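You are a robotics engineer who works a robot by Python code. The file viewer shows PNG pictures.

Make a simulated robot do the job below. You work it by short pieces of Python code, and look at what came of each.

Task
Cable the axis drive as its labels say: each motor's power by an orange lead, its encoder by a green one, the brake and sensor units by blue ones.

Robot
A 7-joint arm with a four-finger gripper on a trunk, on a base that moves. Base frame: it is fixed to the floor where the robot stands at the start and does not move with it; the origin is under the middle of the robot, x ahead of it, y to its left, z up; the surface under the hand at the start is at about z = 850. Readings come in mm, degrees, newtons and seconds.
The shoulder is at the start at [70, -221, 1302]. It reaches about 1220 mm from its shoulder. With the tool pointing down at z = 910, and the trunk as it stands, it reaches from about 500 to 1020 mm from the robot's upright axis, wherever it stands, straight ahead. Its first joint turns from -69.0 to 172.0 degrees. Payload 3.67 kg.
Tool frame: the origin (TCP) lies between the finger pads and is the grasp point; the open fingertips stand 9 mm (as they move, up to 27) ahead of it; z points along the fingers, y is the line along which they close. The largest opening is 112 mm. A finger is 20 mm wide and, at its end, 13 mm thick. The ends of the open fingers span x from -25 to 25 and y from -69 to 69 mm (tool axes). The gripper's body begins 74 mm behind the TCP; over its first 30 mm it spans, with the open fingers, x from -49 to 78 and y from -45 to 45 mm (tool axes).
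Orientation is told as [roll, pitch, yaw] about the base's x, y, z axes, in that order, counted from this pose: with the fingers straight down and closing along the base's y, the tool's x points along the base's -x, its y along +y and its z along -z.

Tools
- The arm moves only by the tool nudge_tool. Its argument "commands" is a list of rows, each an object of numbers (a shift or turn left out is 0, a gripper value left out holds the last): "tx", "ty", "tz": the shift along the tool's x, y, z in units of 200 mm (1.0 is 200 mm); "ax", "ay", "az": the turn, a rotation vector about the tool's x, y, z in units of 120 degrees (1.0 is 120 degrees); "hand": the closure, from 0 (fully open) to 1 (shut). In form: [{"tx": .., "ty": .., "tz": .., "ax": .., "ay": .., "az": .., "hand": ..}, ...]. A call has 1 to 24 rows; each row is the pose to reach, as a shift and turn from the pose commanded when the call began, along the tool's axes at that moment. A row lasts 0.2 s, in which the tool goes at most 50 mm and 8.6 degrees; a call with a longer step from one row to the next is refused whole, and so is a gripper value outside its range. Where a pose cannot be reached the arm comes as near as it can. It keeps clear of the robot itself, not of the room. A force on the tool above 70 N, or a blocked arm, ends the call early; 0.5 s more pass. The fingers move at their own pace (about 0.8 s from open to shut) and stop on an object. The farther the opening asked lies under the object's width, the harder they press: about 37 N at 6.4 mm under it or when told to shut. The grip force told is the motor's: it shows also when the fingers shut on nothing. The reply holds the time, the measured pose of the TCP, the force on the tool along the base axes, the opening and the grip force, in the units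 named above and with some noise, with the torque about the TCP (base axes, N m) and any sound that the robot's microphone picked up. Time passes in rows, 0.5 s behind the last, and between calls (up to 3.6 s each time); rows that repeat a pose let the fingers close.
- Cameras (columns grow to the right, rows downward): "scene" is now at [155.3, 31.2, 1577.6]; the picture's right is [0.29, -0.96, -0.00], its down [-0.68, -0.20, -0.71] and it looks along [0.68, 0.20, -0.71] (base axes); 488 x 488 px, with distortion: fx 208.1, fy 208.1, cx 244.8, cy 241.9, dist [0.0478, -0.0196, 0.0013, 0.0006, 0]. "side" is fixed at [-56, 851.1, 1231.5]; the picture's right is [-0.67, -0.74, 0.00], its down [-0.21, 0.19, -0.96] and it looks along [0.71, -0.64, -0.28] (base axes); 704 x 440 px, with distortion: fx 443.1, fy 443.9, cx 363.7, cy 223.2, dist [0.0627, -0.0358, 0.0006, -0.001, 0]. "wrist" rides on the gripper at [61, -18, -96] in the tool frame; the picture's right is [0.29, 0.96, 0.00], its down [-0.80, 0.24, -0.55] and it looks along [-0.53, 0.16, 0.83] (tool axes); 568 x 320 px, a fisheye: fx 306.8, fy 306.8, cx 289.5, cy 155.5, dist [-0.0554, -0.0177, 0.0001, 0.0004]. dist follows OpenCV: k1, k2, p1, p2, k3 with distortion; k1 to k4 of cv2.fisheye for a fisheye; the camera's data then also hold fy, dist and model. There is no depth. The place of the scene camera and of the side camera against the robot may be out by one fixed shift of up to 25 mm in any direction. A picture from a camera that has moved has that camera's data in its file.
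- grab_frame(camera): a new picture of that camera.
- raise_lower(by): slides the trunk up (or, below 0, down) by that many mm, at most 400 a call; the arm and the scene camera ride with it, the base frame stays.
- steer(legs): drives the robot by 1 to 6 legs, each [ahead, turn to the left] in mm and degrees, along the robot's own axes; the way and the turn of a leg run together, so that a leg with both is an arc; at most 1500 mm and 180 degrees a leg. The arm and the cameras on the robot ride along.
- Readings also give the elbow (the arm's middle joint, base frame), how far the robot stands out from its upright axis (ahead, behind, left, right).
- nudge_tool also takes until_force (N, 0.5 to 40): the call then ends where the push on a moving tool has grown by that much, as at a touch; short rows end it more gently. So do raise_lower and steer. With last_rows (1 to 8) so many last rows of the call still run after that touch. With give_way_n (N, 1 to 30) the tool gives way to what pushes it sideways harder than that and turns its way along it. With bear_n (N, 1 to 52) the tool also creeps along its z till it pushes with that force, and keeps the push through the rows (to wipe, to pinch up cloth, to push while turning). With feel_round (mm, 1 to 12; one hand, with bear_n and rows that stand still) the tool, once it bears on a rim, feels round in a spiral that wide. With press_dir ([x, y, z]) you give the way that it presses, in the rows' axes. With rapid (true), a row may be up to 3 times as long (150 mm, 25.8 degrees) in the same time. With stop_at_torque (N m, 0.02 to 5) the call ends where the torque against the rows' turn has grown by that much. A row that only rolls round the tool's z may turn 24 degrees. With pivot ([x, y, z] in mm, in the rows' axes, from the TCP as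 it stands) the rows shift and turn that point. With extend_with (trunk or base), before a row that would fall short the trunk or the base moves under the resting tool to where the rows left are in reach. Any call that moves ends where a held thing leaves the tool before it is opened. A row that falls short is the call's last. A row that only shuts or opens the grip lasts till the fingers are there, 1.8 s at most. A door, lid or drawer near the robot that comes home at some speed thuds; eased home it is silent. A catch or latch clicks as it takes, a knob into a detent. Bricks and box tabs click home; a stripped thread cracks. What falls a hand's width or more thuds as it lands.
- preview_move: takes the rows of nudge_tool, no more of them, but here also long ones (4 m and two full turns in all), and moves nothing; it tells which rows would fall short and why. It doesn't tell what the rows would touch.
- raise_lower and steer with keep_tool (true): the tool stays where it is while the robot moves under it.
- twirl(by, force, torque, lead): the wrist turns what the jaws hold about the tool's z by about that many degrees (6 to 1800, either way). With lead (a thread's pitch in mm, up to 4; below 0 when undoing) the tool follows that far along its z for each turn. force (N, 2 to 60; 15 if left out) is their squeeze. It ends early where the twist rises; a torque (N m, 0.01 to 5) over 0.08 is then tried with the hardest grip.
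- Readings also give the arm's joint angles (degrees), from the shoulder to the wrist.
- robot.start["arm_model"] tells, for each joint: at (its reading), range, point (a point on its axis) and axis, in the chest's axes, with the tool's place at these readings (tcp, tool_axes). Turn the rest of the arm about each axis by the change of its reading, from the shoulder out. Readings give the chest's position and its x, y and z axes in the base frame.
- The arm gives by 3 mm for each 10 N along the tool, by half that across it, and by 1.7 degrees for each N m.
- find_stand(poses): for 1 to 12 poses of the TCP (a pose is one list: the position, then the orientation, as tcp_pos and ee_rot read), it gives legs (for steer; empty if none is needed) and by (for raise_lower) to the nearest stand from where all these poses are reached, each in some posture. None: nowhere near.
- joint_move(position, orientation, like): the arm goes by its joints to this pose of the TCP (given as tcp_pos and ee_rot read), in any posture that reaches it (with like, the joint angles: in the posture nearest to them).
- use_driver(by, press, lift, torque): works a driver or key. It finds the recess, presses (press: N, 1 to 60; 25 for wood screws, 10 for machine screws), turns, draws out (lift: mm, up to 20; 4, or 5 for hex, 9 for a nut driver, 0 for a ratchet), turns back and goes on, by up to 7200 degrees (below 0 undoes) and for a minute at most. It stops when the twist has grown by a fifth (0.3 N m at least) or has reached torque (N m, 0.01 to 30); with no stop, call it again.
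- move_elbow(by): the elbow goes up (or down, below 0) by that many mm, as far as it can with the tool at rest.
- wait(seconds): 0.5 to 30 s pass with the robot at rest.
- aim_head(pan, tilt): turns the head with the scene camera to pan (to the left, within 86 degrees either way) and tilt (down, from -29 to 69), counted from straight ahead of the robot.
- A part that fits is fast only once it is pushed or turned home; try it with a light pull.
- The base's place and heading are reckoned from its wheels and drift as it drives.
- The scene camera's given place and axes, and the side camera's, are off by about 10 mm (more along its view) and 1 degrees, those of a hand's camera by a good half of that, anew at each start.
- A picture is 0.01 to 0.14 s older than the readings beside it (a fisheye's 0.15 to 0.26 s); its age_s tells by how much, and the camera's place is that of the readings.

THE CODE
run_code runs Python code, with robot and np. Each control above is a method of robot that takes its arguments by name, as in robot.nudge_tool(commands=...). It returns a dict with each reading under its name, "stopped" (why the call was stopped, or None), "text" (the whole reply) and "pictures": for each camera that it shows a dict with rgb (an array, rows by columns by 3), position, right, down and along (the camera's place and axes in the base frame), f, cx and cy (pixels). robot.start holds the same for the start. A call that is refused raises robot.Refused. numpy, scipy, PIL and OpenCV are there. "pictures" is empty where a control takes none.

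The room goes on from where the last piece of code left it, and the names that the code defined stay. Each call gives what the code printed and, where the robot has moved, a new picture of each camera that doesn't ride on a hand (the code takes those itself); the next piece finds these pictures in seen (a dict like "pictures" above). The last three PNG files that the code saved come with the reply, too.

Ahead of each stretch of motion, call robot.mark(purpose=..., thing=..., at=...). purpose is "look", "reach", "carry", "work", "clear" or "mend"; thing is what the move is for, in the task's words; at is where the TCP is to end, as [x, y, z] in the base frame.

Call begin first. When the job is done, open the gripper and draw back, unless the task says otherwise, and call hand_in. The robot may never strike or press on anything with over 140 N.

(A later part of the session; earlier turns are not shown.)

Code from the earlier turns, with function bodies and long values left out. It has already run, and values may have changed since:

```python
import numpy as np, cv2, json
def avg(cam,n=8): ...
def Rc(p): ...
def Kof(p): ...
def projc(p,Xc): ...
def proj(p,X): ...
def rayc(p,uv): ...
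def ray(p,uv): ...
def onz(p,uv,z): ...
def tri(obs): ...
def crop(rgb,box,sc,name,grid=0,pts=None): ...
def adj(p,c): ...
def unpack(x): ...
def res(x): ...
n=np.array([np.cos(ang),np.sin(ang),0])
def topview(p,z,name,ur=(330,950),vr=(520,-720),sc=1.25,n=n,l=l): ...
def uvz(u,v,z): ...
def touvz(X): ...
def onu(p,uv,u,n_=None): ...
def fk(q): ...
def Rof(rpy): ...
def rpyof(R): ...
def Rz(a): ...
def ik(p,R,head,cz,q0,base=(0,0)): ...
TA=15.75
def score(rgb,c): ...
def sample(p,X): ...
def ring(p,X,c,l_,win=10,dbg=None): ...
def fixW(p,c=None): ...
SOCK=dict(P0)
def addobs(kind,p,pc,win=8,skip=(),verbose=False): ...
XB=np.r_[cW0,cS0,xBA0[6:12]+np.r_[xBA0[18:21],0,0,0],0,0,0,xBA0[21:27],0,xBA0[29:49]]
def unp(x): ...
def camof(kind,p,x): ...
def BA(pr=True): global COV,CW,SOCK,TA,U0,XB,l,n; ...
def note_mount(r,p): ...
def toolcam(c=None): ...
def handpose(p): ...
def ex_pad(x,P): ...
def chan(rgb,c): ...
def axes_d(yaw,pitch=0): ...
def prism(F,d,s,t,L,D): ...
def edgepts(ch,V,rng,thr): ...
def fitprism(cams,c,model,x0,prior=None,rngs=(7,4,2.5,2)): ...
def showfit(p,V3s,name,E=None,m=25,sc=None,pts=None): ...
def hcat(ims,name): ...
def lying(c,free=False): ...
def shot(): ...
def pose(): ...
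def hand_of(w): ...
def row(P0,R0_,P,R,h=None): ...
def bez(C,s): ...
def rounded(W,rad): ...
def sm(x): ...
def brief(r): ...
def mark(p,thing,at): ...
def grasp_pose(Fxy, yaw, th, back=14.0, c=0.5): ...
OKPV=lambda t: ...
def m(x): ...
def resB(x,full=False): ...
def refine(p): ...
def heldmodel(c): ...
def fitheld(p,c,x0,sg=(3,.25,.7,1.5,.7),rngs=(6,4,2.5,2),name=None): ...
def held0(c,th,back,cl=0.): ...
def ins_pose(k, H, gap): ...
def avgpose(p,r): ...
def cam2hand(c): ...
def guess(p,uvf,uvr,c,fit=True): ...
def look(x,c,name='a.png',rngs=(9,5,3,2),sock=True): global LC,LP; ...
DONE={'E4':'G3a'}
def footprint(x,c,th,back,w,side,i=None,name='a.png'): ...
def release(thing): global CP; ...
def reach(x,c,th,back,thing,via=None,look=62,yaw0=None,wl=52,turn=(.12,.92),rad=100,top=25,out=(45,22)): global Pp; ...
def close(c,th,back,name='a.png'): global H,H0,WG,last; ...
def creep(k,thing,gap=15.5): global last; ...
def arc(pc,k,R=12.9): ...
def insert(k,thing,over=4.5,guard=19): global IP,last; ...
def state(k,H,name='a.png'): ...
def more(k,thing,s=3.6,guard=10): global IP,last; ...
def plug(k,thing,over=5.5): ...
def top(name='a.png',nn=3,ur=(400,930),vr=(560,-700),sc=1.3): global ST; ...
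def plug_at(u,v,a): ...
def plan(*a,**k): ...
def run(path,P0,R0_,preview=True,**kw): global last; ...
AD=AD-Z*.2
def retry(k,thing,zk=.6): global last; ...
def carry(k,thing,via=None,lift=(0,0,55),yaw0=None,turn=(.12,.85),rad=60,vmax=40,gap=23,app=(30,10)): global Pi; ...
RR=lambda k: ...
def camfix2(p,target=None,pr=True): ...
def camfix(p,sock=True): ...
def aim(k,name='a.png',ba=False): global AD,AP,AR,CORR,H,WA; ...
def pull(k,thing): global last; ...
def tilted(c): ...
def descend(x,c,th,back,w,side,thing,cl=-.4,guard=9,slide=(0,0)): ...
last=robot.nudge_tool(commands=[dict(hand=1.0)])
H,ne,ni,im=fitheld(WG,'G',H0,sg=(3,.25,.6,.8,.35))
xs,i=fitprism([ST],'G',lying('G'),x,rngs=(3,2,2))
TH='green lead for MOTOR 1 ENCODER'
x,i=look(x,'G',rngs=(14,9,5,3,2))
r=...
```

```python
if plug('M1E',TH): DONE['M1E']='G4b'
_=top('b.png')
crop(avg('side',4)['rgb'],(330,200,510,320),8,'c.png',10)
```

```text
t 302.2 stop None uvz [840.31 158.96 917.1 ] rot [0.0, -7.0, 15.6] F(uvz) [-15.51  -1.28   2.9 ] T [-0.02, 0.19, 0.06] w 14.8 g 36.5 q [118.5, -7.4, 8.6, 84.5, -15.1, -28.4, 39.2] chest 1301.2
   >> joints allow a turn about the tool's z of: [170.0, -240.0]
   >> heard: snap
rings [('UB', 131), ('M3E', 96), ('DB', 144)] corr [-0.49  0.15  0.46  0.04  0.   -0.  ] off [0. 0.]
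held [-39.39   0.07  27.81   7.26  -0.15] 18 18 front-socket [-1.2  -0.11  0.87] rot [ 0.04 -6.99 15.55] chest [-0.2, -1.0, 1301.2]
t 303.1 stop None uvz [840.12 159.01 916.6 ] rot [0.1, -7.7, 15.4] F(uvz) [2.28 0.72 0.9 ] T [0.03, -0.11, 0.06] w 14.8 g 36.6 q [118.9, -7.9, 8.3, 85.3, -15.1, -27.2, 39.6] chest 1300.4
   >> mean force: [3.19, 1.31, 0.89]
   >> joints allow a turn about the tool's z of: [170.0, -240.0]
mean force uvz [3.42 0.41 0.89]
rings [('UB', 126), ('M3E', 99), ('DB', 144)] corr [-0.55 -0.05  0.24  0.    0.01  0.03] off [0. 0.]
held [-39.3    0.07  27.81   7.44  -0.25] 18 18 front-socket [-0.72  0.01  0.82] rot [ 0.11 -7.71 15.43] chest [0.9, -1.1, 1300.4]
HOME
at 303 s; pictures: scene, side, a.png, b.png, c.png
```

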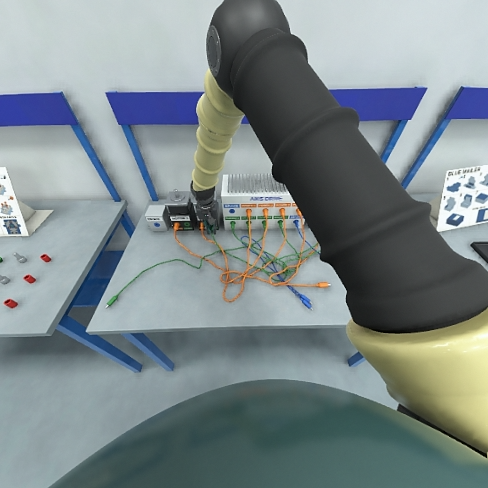

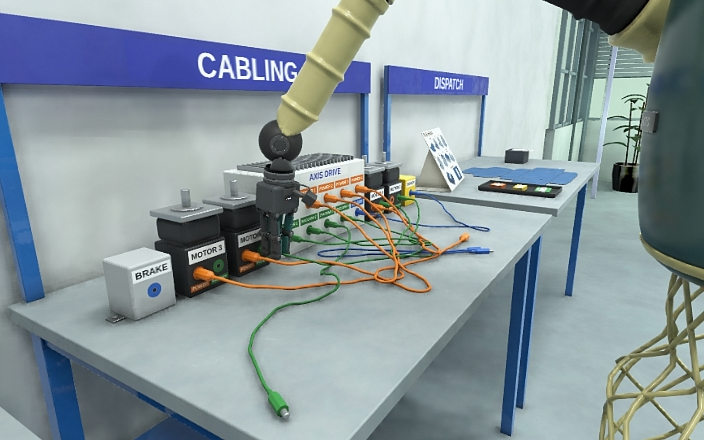

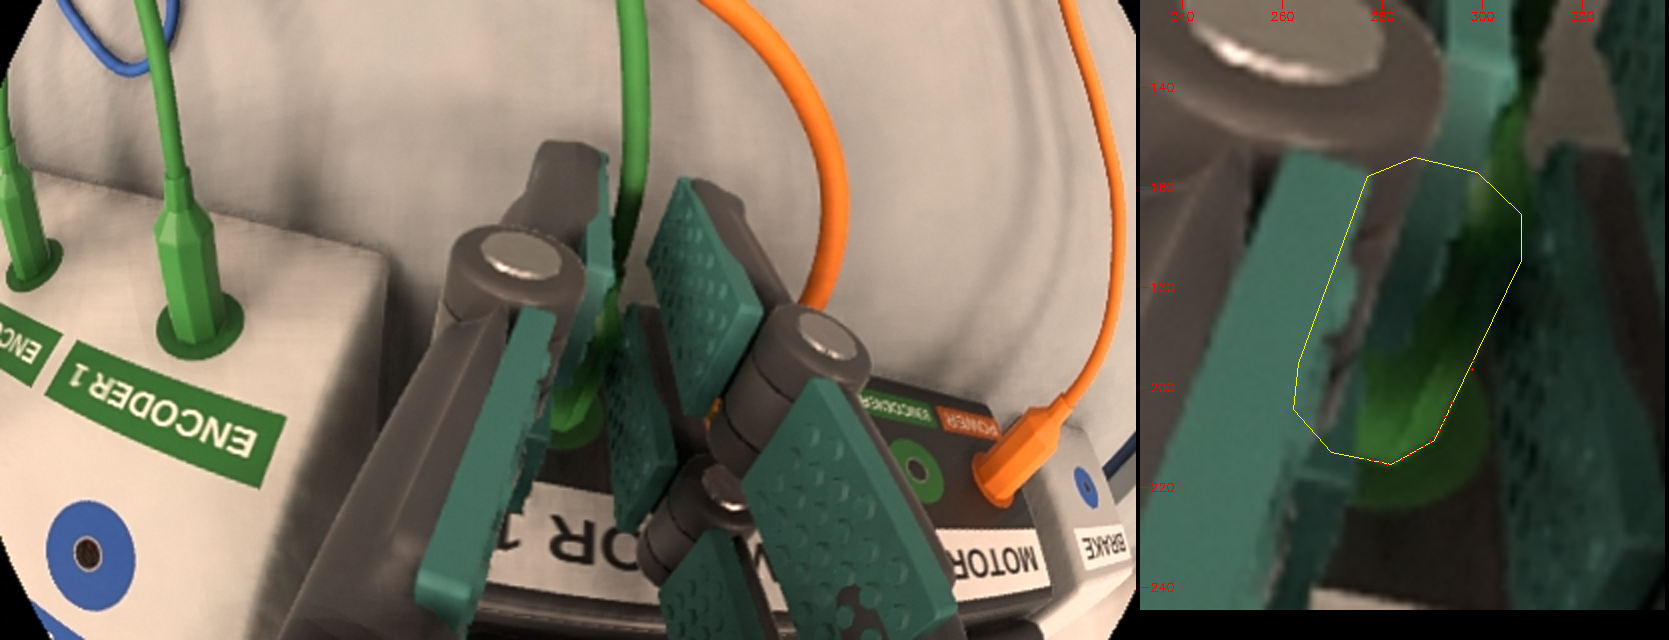

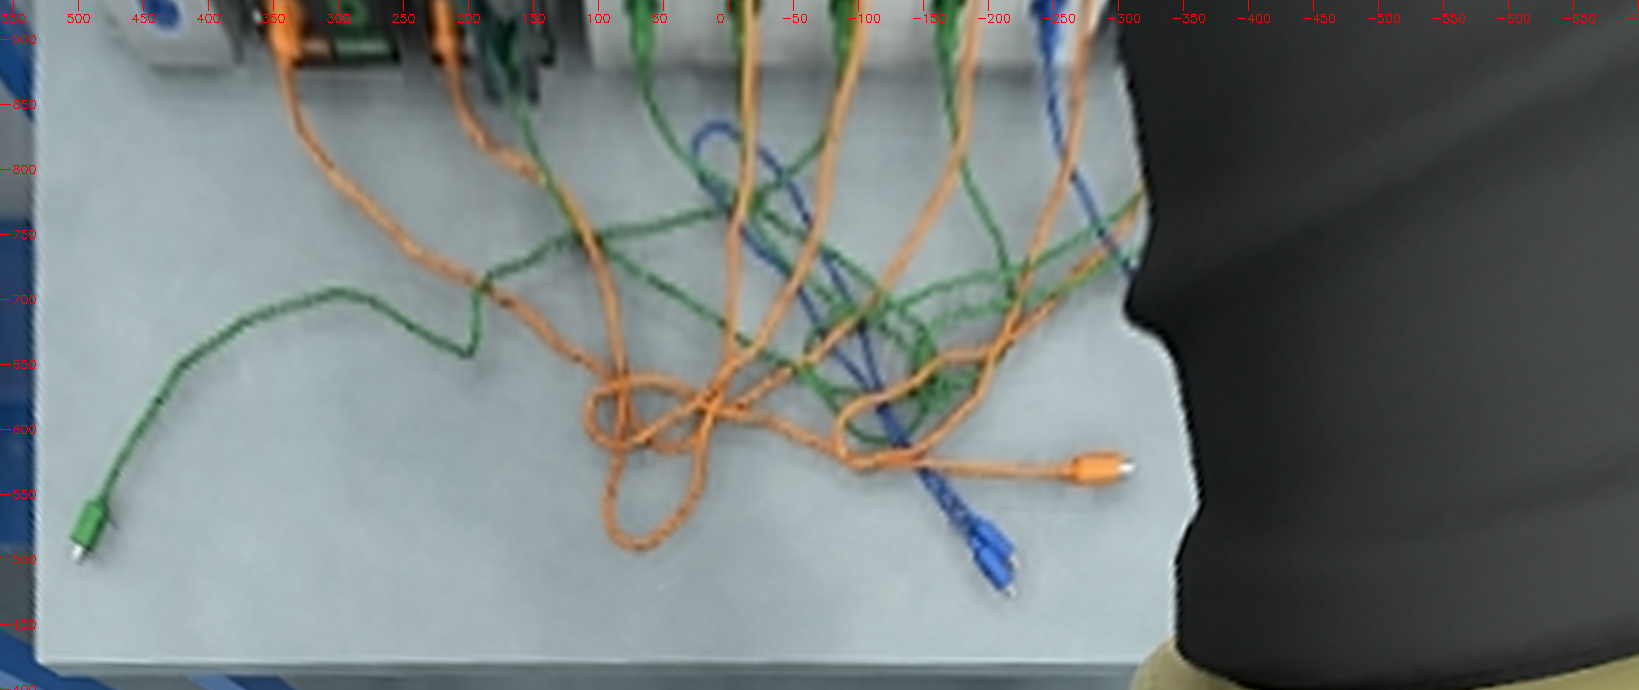

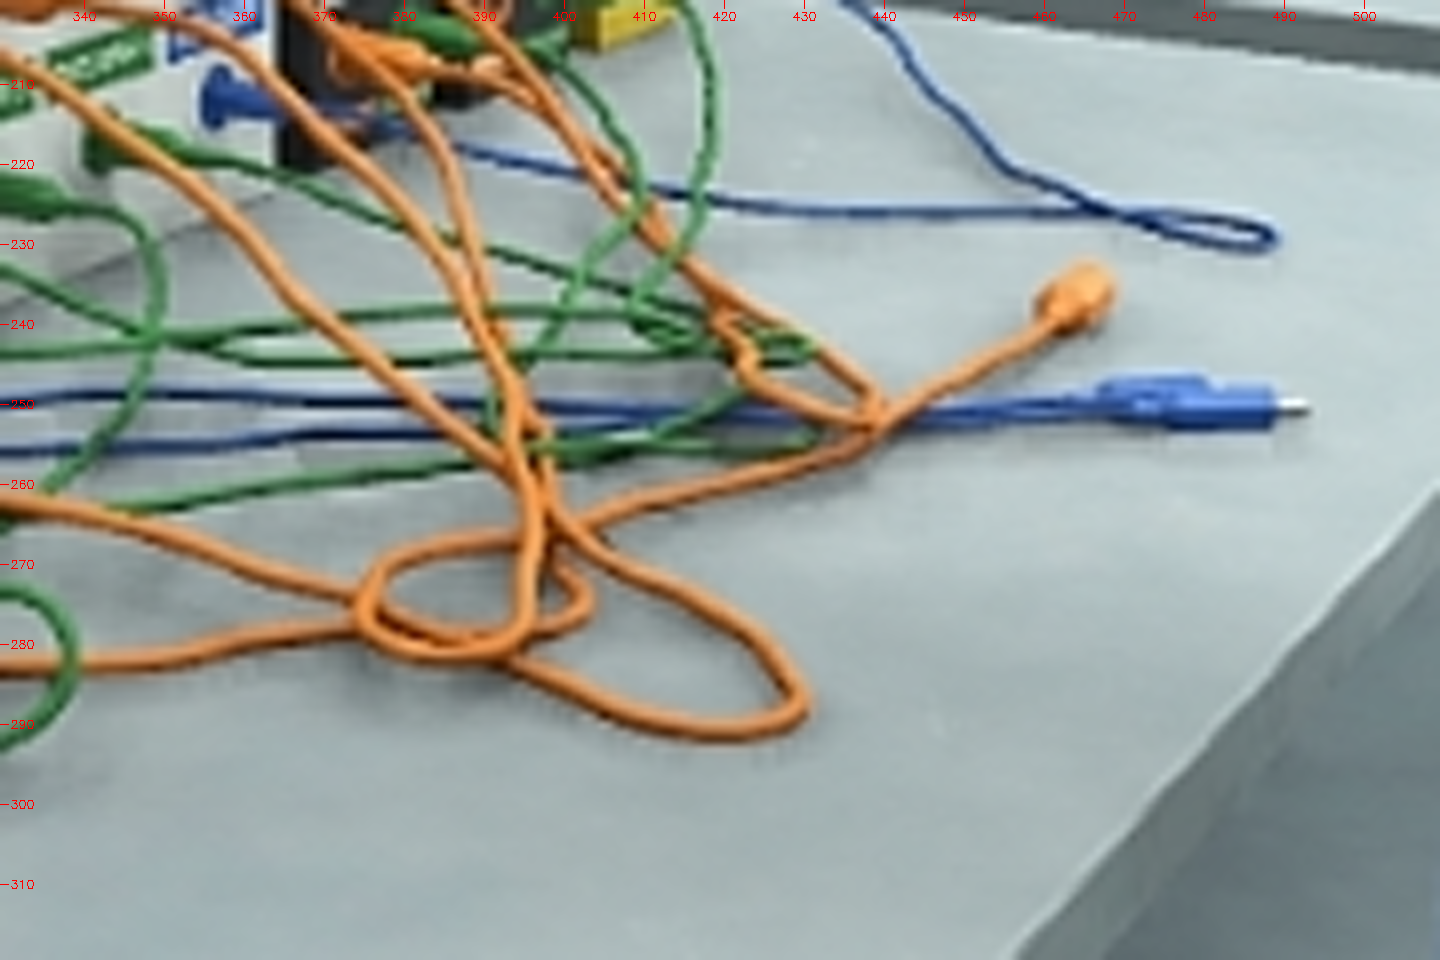

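```python
Dc=adj(avg('side',3),XB[12:18])
x=guess(Dc,(283,411),(274,398),'G')
xs,i=fitprism([ST],'G',lying('G'),plug_at(513,497,155),rngs=(3,2,2));print(touvz([xs[0],xs[1],0]),xs[2]-TA,i['n'],i['inl'])
print(x,xs)
```

```text
guess [510.52 498.61] 155.20392536373714 34 33
[[513.54 497.88   0.  ]] 155.44213151925044 14 14
[357.94 617.35 170.78] [361.04 617.46 171.01]
at 303 s; pictures: none, as the robot has not moved
```

```python
x=(x+xs)/2
r=release('green plug in MOTOR 1 ENCODER')
TH='green lead for MOTOR 3 ENCODER'
r=reach(x,'G',7,12,TH,via=[uvz(690,320,985)],out=(50,25),top=25,turn=(.12,.95))
x,i=look(x,'G',rngs=(14,9,5,3,2))
footprint(x,'G',7,12,23,0)
```

```text
t 304.8 stop None uvz [832.27 158.4  940.7 ] rot [0.1, -7.3, 15.4] F(uvz) [-0.03 -0.1  -1.2 ] T [-0.03, 0.04, 0.0] w 25.5 g 0.1 q [121.4, -7.6, 9.0, 87.0, -14.7, -28.5, 39.3] chest 1300.4
   >> joints allow a turn about the tool's z of: [100.0, -240.0]
t 310.1 stop None uvz [548.34 480.96 944.2 ] rot [-0.1, -7.0, 170.8] F(uvz) [0.12 0.07 0.6 ] T [0.01, 0.0, 0.0] w 51.5 g 0.2 q [107.2, -11.7, 52.1, 80.6, -53.4, -51.7, -67.2] chest 1299.0
   >> joints allow a turn about the tool's z of: [110.0, -110.0]
rings [] corr [0. 0. 0. 0. 0. 0.] off [0. 0.]
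plug [512.76 500.03] 154.9 moved [ 0.23  1.92 -0.43] 85 81
at 310 s; pictures: scene, side, a.png
```

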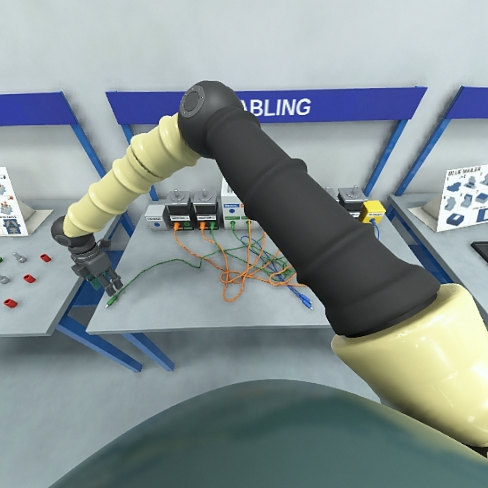

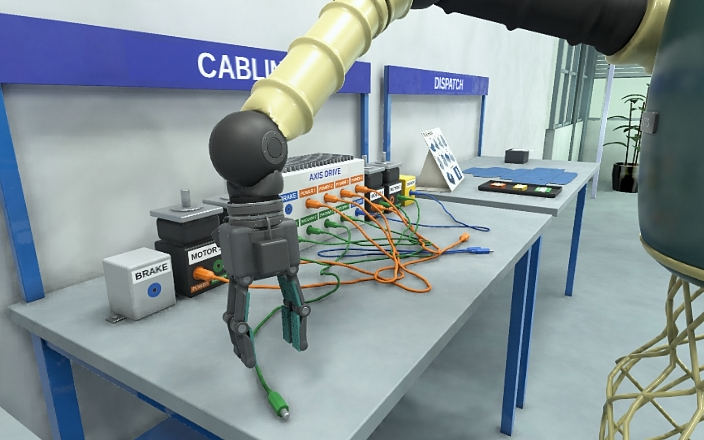

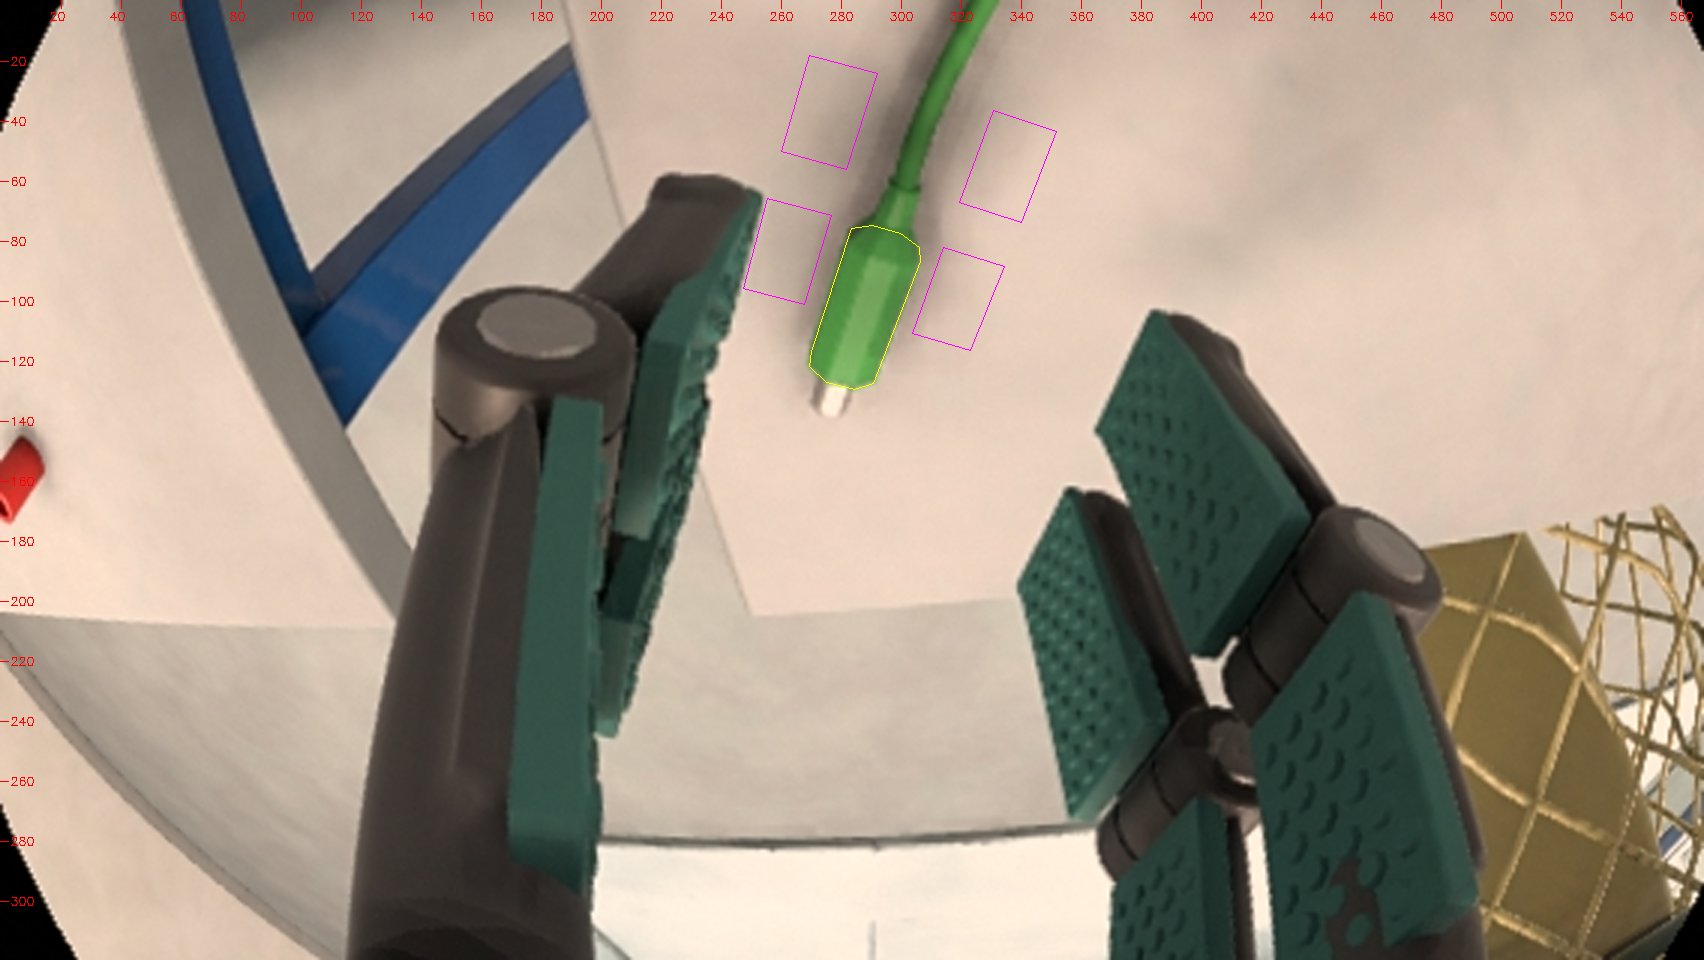

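```python
r=descend(x,'G',7,12,23,0,TH,cl=-.7)
if not r['stopped'] and close('G',7,12,'b.png'):
    r=carry('M3E',TH,lift=(-4,-4,105),via=[uvz(610,350,992)],app=(48,20),turn=(.08,.75),rad=90,yaw0=171)
    aim('M3E')
    _=top('c.png')
```

```text
t 313.1 stop None uvz [549.9  483.22 880.1 ] rot [0.0, -6.7, 170.8] F(uvz) [1.61 0.18 1.3 ] T [-0.01, -0.08, -0.01] w 22.5 g 0.1 q [102.5, -13.7, 49.1, 77.5, -55.7, -49.0, -67.2] chest 1298.7
   >> joints allow a turn about the tool's z of: [250.0, -110.0]
z err 0.5575018598991619
t 313.9 stop None uvz [549.57 483.52 879.9 ] rot [0.1, -6.8, 170.5] F(uvz) [0.11 0.39 2.8 ] T [-0.01, 0.03, -0.02] w 14.6 g 36.3 q [102.4, -13.6, 49.1, 77.4, -55.4, -49.1, -67.2] chest 1298.7
   >> mean force: [0.27, 0.26, 2.45]
   >> joints allow a turn about the tool's z of: [250.0, -110.0]
held [-37.94   0.05  27.83   7.21  -0.1 ] expected [-37.02   0.    27.96   7.     0.  ] 25 25
rapid 46 9.2
t 319.2 stop None uvz [821.33 277.09 917.8 ] rot [-0.1, -7.2, 15.8] F(uvz) [ 0.39 -0.11 -1.1 ] T [0.03, 0.02, -0.03] w 14.6 g 36.6 q [115.1, -11.4, 17.0, 76.3, -25.9, -35.3, 53.2] chest 1301.2
   >> joints allow a turn about the tool's z of: [140.0, -250.0]
rings [('UB', 58), ('M3E', 54), ('M1P', 99), ('M1E', 107)] corr [-0.5   0.72  1.69 -0.03 -0.05  0.06] off [-0.14 -0.16]
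held [-37.34   0.28  27.32   7.02  -0.05] change [ 0.6   0.23 -0.51 -0.2   0.05] 16 16
to go (u,v,z) [22.55  0.83 -2.93] rot [-0.17 -7.24 15.92] want [ 0.   -7.02 15.62]
at 319 s; pictures: scene, side, b.png, a.png, c.png
```

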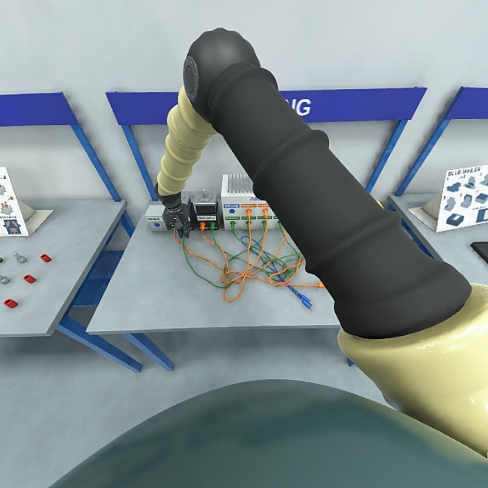

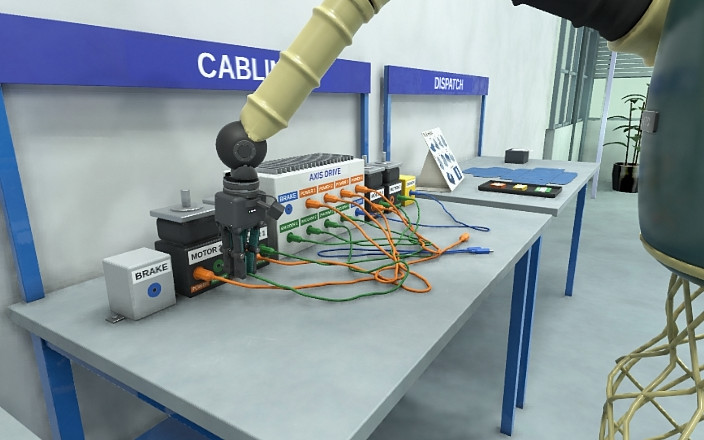

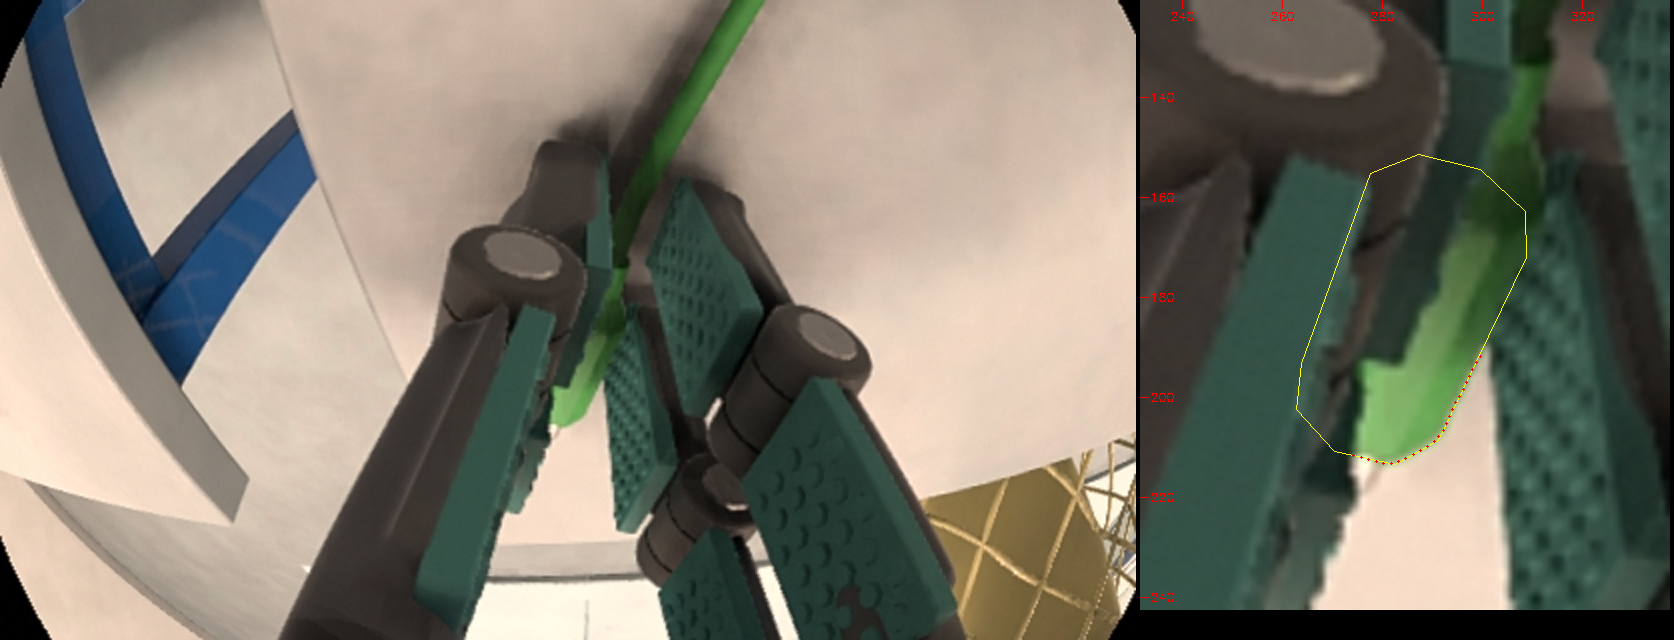

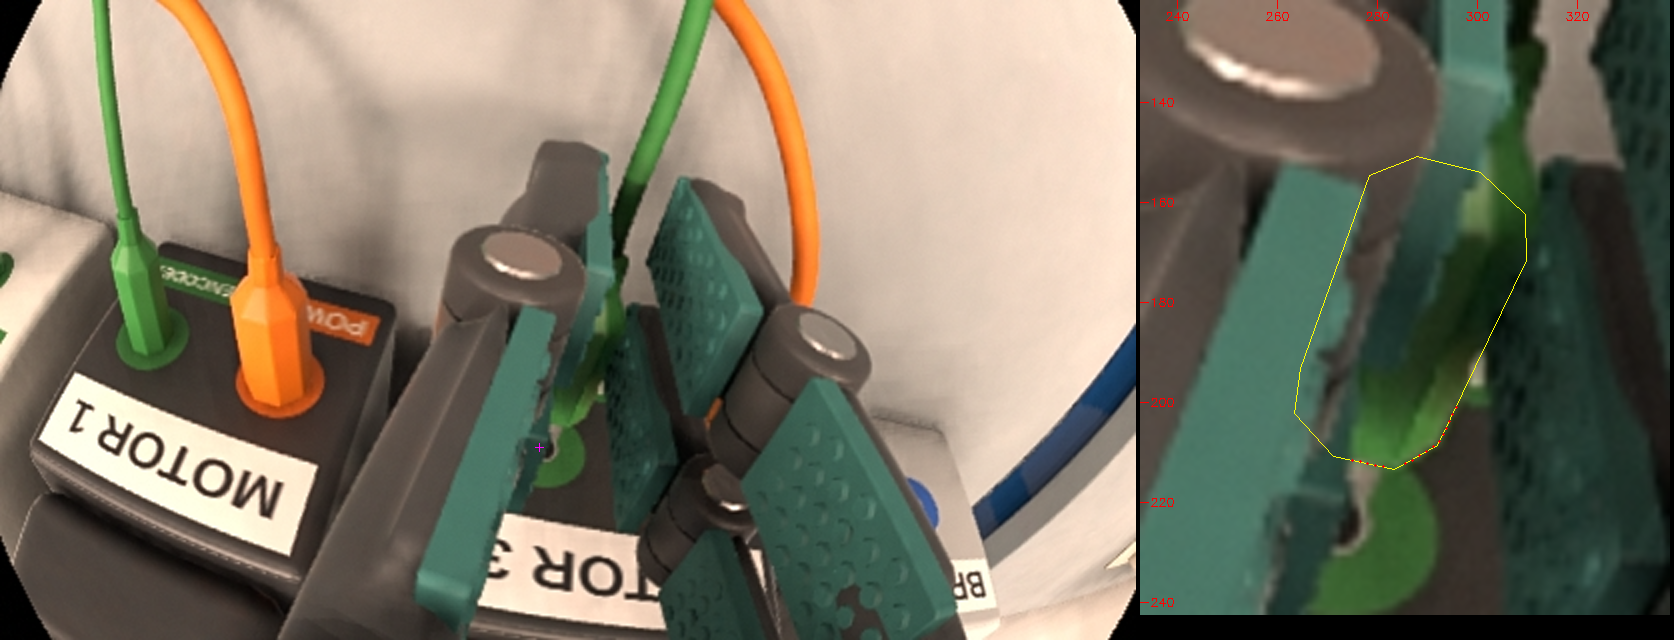

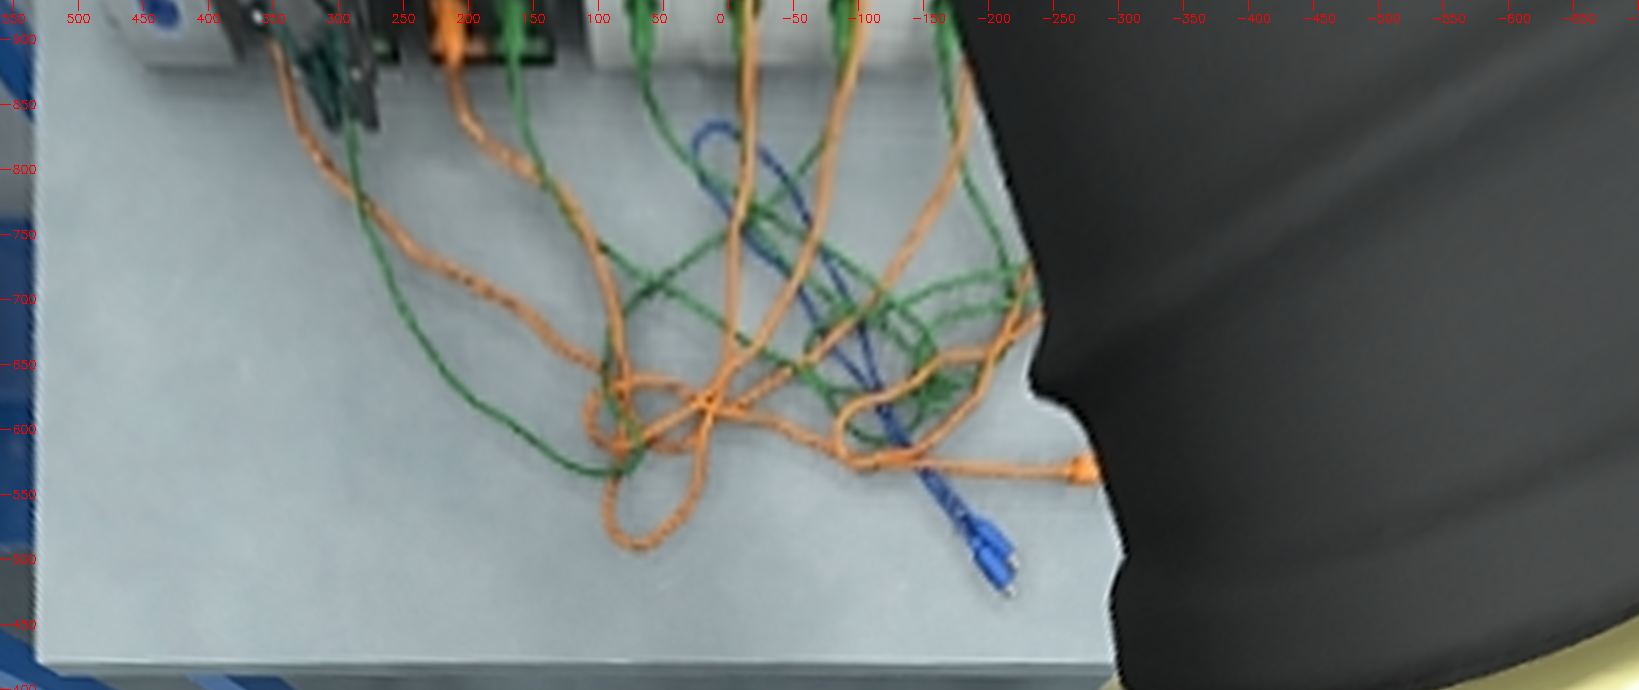

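```python
for j in range(2): aim('M3E')
print(touvz(SOCK['M3E']),touvz(SOCK['M1E']),touvz(SOCK['M3P']))
```

```text
rings [('UB', 57), ('M3E', 54), ('M1P', 97), ('M1E', 90)] corr [-0.49  0.71  1.69 -0.03 -0.05  0.07] off [-0.15 -0.14]
held [-37.34   0.26  27.31   7.02  -0.05] change [ 0.   -0.02 -0.01  0.   -0.  ] 16 16
to go (u,v,z) [22.54  0.84 -2.92] rot [-0.17 -7.24 15.93] want [ 0.   -7.02 15.62]
rings [('UB', 56), ('M3E', 54), ('M1P', 94), ('M1E', 83)] corr [-0.51  0.7   1.71 -0.03 -0.05  0.07] off [-0.15 -0.15]
held [-37.33   0.27  27.29   7.04  -0.06] change [ 0.    0.01 -0.02  0.02 -0.01] 16 16
to go (u,v,z) [22.56  0.84 -2.97] rot [-0.17 -7.24 15.93] want [ 0.   -7.04 15.63]
[[883.44 278.49 894.33]] [[883.44 158.67 894.33]] [[883.44 324.53 894.33]]
at 319 s; pictures: a.png
```

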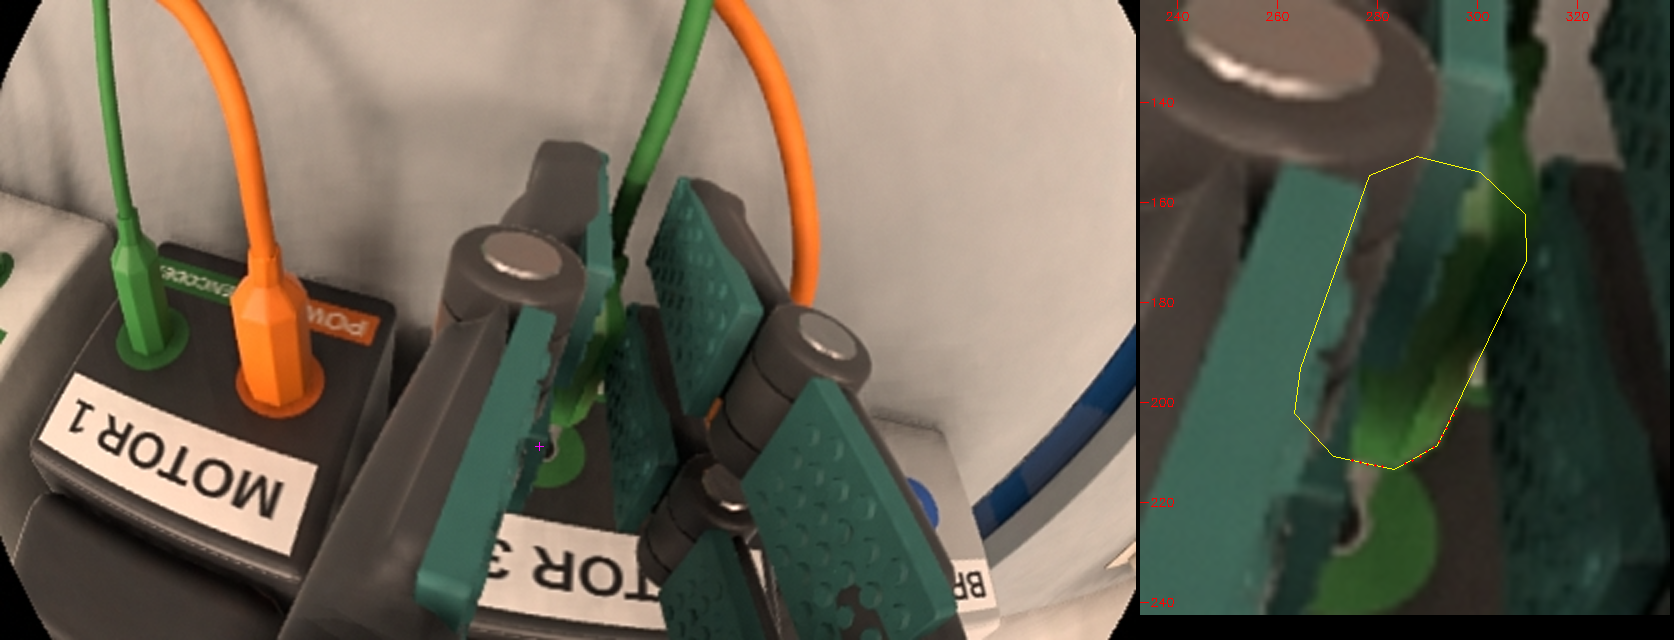

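```python
creep('M3E',TH);aim('M3E')
e=touvz(AD)[0]
if abs(e[1])<1.5 and abs(e[2]+.55)<1.5:
    if plug('M3E',TH): DONE['M3E']='G1a'
_=top('b.png')
```

```text
t 320.1 stop None uvz [827.49 278.7  916.9 ] rot [-0.2, -7.2, 15.8] F(uvz) [ 0.29 -0.08  0.4 ] T [0.01, -0.02, 0.01] w 14.6 g 37.1 q [114.3, -11.3, 17.0, 74.9, -25.9, -36.0, 52.7] chest 1301.2
   >> joints allow a turn about the tool's z of: [140.0, -240.0]
[0.4, -0.2, 1301.2]
rings [('UB', 84), ('M3E', 53), ('M1P', 89), ('M1E', 92)] corr [-1.31 -0.51 -0.55 -0.07  0.03  0.04] off [-0.02 -0.1 ]
held [-37.34   0.26  27.3    7.08  -0.06] change [-0.   -0.01  0.01  0.04 -0.  ] 18 18
to go (u,v,z) [17.11  0.11  0.61] rot [-0.24 -7.16 15.84] want [ 0.   -7.08 15.64]
t 323.5 stop stopped in row 13: the force on the tool changed by as much as was asked; the commanded pose now lies on the row's line, as far along as the tool got uvz [843.19 278.06 916.5 ] rot [-0.5, -7.0, 15.6] F(uvz) [-4.91 -0.5   3.  ] T [-0.01, 0.02, -0.05] w 14.6 g 37.1 q [113.0, -10.8, 17.0, 71.9, -25.4, -38.2, 51.3] chest 1301.5
   >> joints allow a turn about the tool's z of: [140.0, -240.0]
   >> heard: snap
   >> stopped in row 13: the force on the tool changed by as much as was asked; the commanded pose now lies on the row's line, as far along as the tool got
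rings [('UB', 144), ('M1P', 88), ('M1E', 84)] corr [-0.42 -0.1   0.54 -0.04 -0.01  0.05] off [0. 0.]
held [-37.36   0.2   27.41   7.21  -0.04] 15 15 front-socket [-0.46  0.35  0.51] rot [-0.44 -6.94 15.67] chest [0.1, -0.2, 1301.5]
t 324.3 stop None uvz [842.92 277.82 916.1 ] rot [0.2, -7.4, 15.7] F(uvz) [ 2.1   0.45 -0.5 ] T [0.03, -0.01, 0.0] w 14.6 g 36.6 q [113.3, -10.8, 16.9, 72.6, -25.5, -37.0, 51.6] chest 1300.9
   >> mean force: [1.63, 0.37, -0.22]
   >> joints allow a turn about the tool's z of: [140.0, -240.0]
mean force uvz [ 1.67 -0.08 -0.22]
rings [('UB', 144), ('M1P', 91), ('M1E', 79)] corr [-0.08 -0.27  0.57 -0.04 -0.02  0.02] off [0. 0.]
held [-37.39   0.22  27.37   7.2   -0.04] 15 15 front-socket [-0.41  0.12  0.37] rot [ 0.15 -7.38 15.7 ] chest [1.0, -0.2, 1300.9]
HOME
at 324 s; pictures: scene, side, a.png, b.png
```

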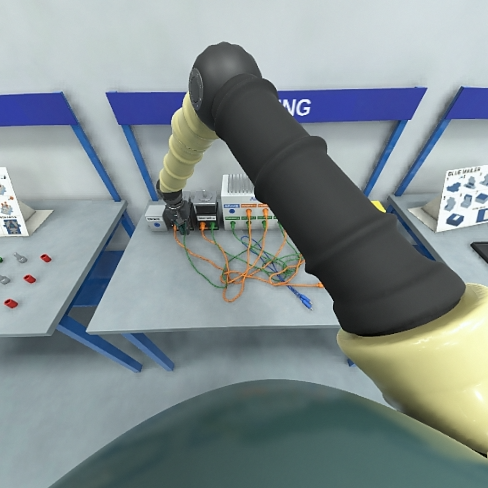

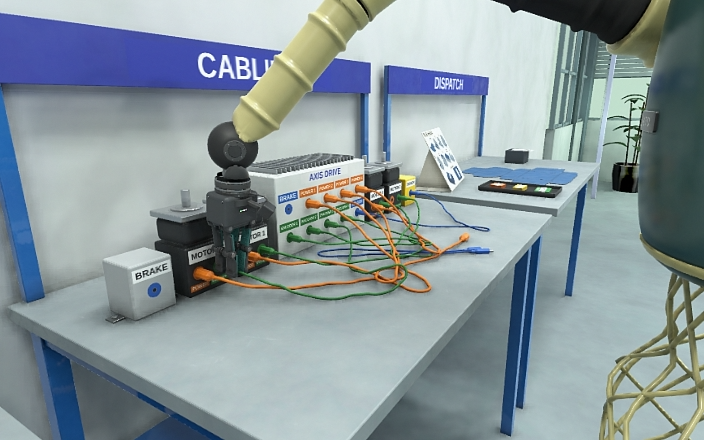

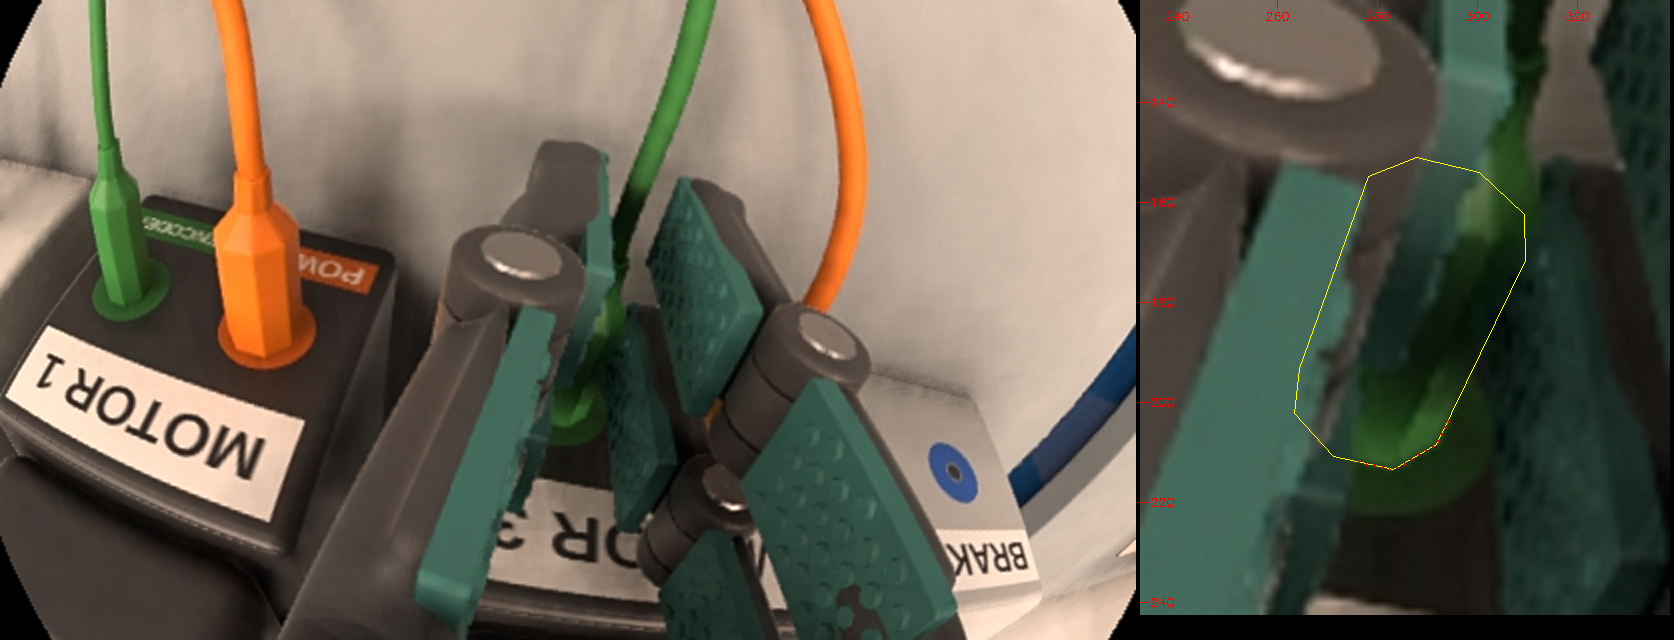

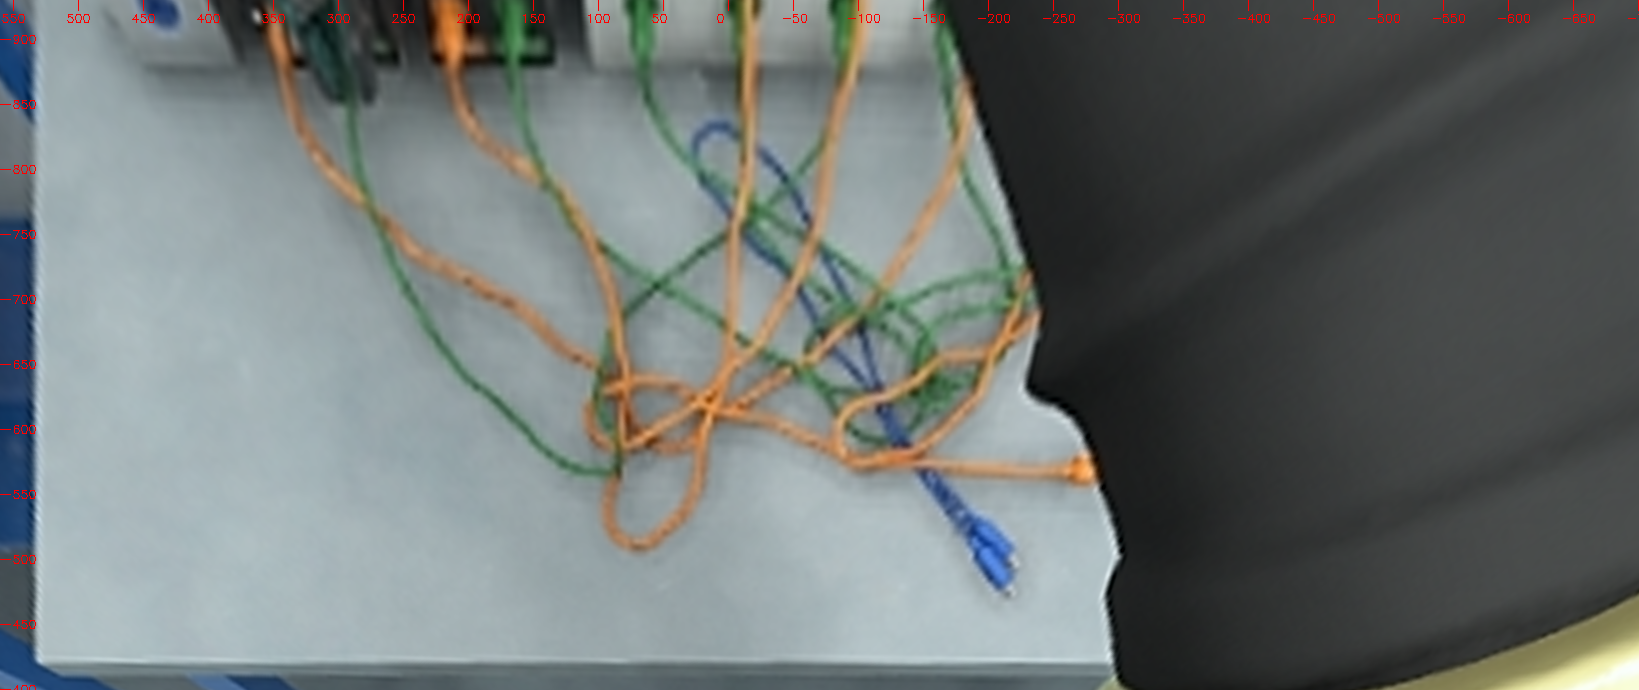

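```python
P0,Rn=avgpose(shot(),last)
mark('work',TH+', light pull',P0-n*1)
last=robot.nudge_tool(commands=[row(P0,Rn,P0-n*1.4,Rn)]*3);brief(last);print(touvz(np.array(last['mean force'])))
p,c,P2,R2,H2,F2=state('M3E',H,name=None)
if (F2-SOCK['M3E'])@n>-1.8:
    r=release('green plug in MOTOR 3 ENCODER')
    TH='orange lead for MOTOR 2 POWER'
    x=plug_at(571,-299,-88)
    r=reach(x,'O',9,9,TH,via=[uvz(690,170,1005),uvz(600,-100,1000)],out=(50,28),top=25,turn=(.15,.92),rad=130)
    x,i=look(x,'O',rngs=(14,9,5,3,2))
    footprint(x,'O',9,9,26,0)
    _=top('b.png')
```

```text
t 325.0 stop None uvz [842.65 279.45 916.2 ] rot [0.2, -7.7, 15.6] F(uvz) [7.46 1.45 0.  ] T [0.05, -0.16, 0.03] w 14.6 g 36.8 q [113.5, -11.0, 16.7, 73.0, -25.5, -36.5, 51.8] chest 1300.9
   >> mean force: [6.97, 3.52, -0.55]
   >> joints allow a turn about the tool's z of: [140.0, -240.0]
[[ 7.66  1.52 -0.55]]
rings [('UB', 144), ('M1P', 88), ('M1E', 86)] corr [-0.19 -0.7   0.7  -0.08 -0.04  0.03] off [0. 0.]
held [-37.37   0.22  27.36   7.22  -0.06] 16 16 front-socket [-0.59  0.25  0.41] rot [ 0.18 -7.65 15.67] chest [1.4, 0.0, 1300.9]
t 327.6 stop None uvz [833.1  277.96 941.2 ] rot [0.2, -7.1, 15.8] F(uvz) [-0.06  0.54 -0.4 ] T [0.01, 0.0, -0.03] w 25.5 g 0.1 q [116.1, -10.7, 17.5, 75.1, -24.7, -37.4, 51.5] chest 1300.9
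   >> joints allow a turn about the tool's z of: [140.0, -240.0]
t 331.6 stop None uvz [ 569.18 -259.31  944.1 ] rot [0.1, -9.2, -72.6] F(uvz) [-0.82  0.02  0.2 ] T [-0.01, -0.01, -0.03] w 51.5 g 0.1 q [134.2, 5.5, -18.2, 133.7, 2.1, -0.5, 85.2] chest 1301.2
   >> joints allow a turn about the tool's z of: [250.0, -360.0]
rings [] corr [0. 0. 0. 0. 0. 0.] off [0. 0.]
plug [ 566.77 -293.39] -87.0 moved [-5.58  4.27  1.05] 99 81
at 332 s; pictures: scene, side, a.png, b.png
```

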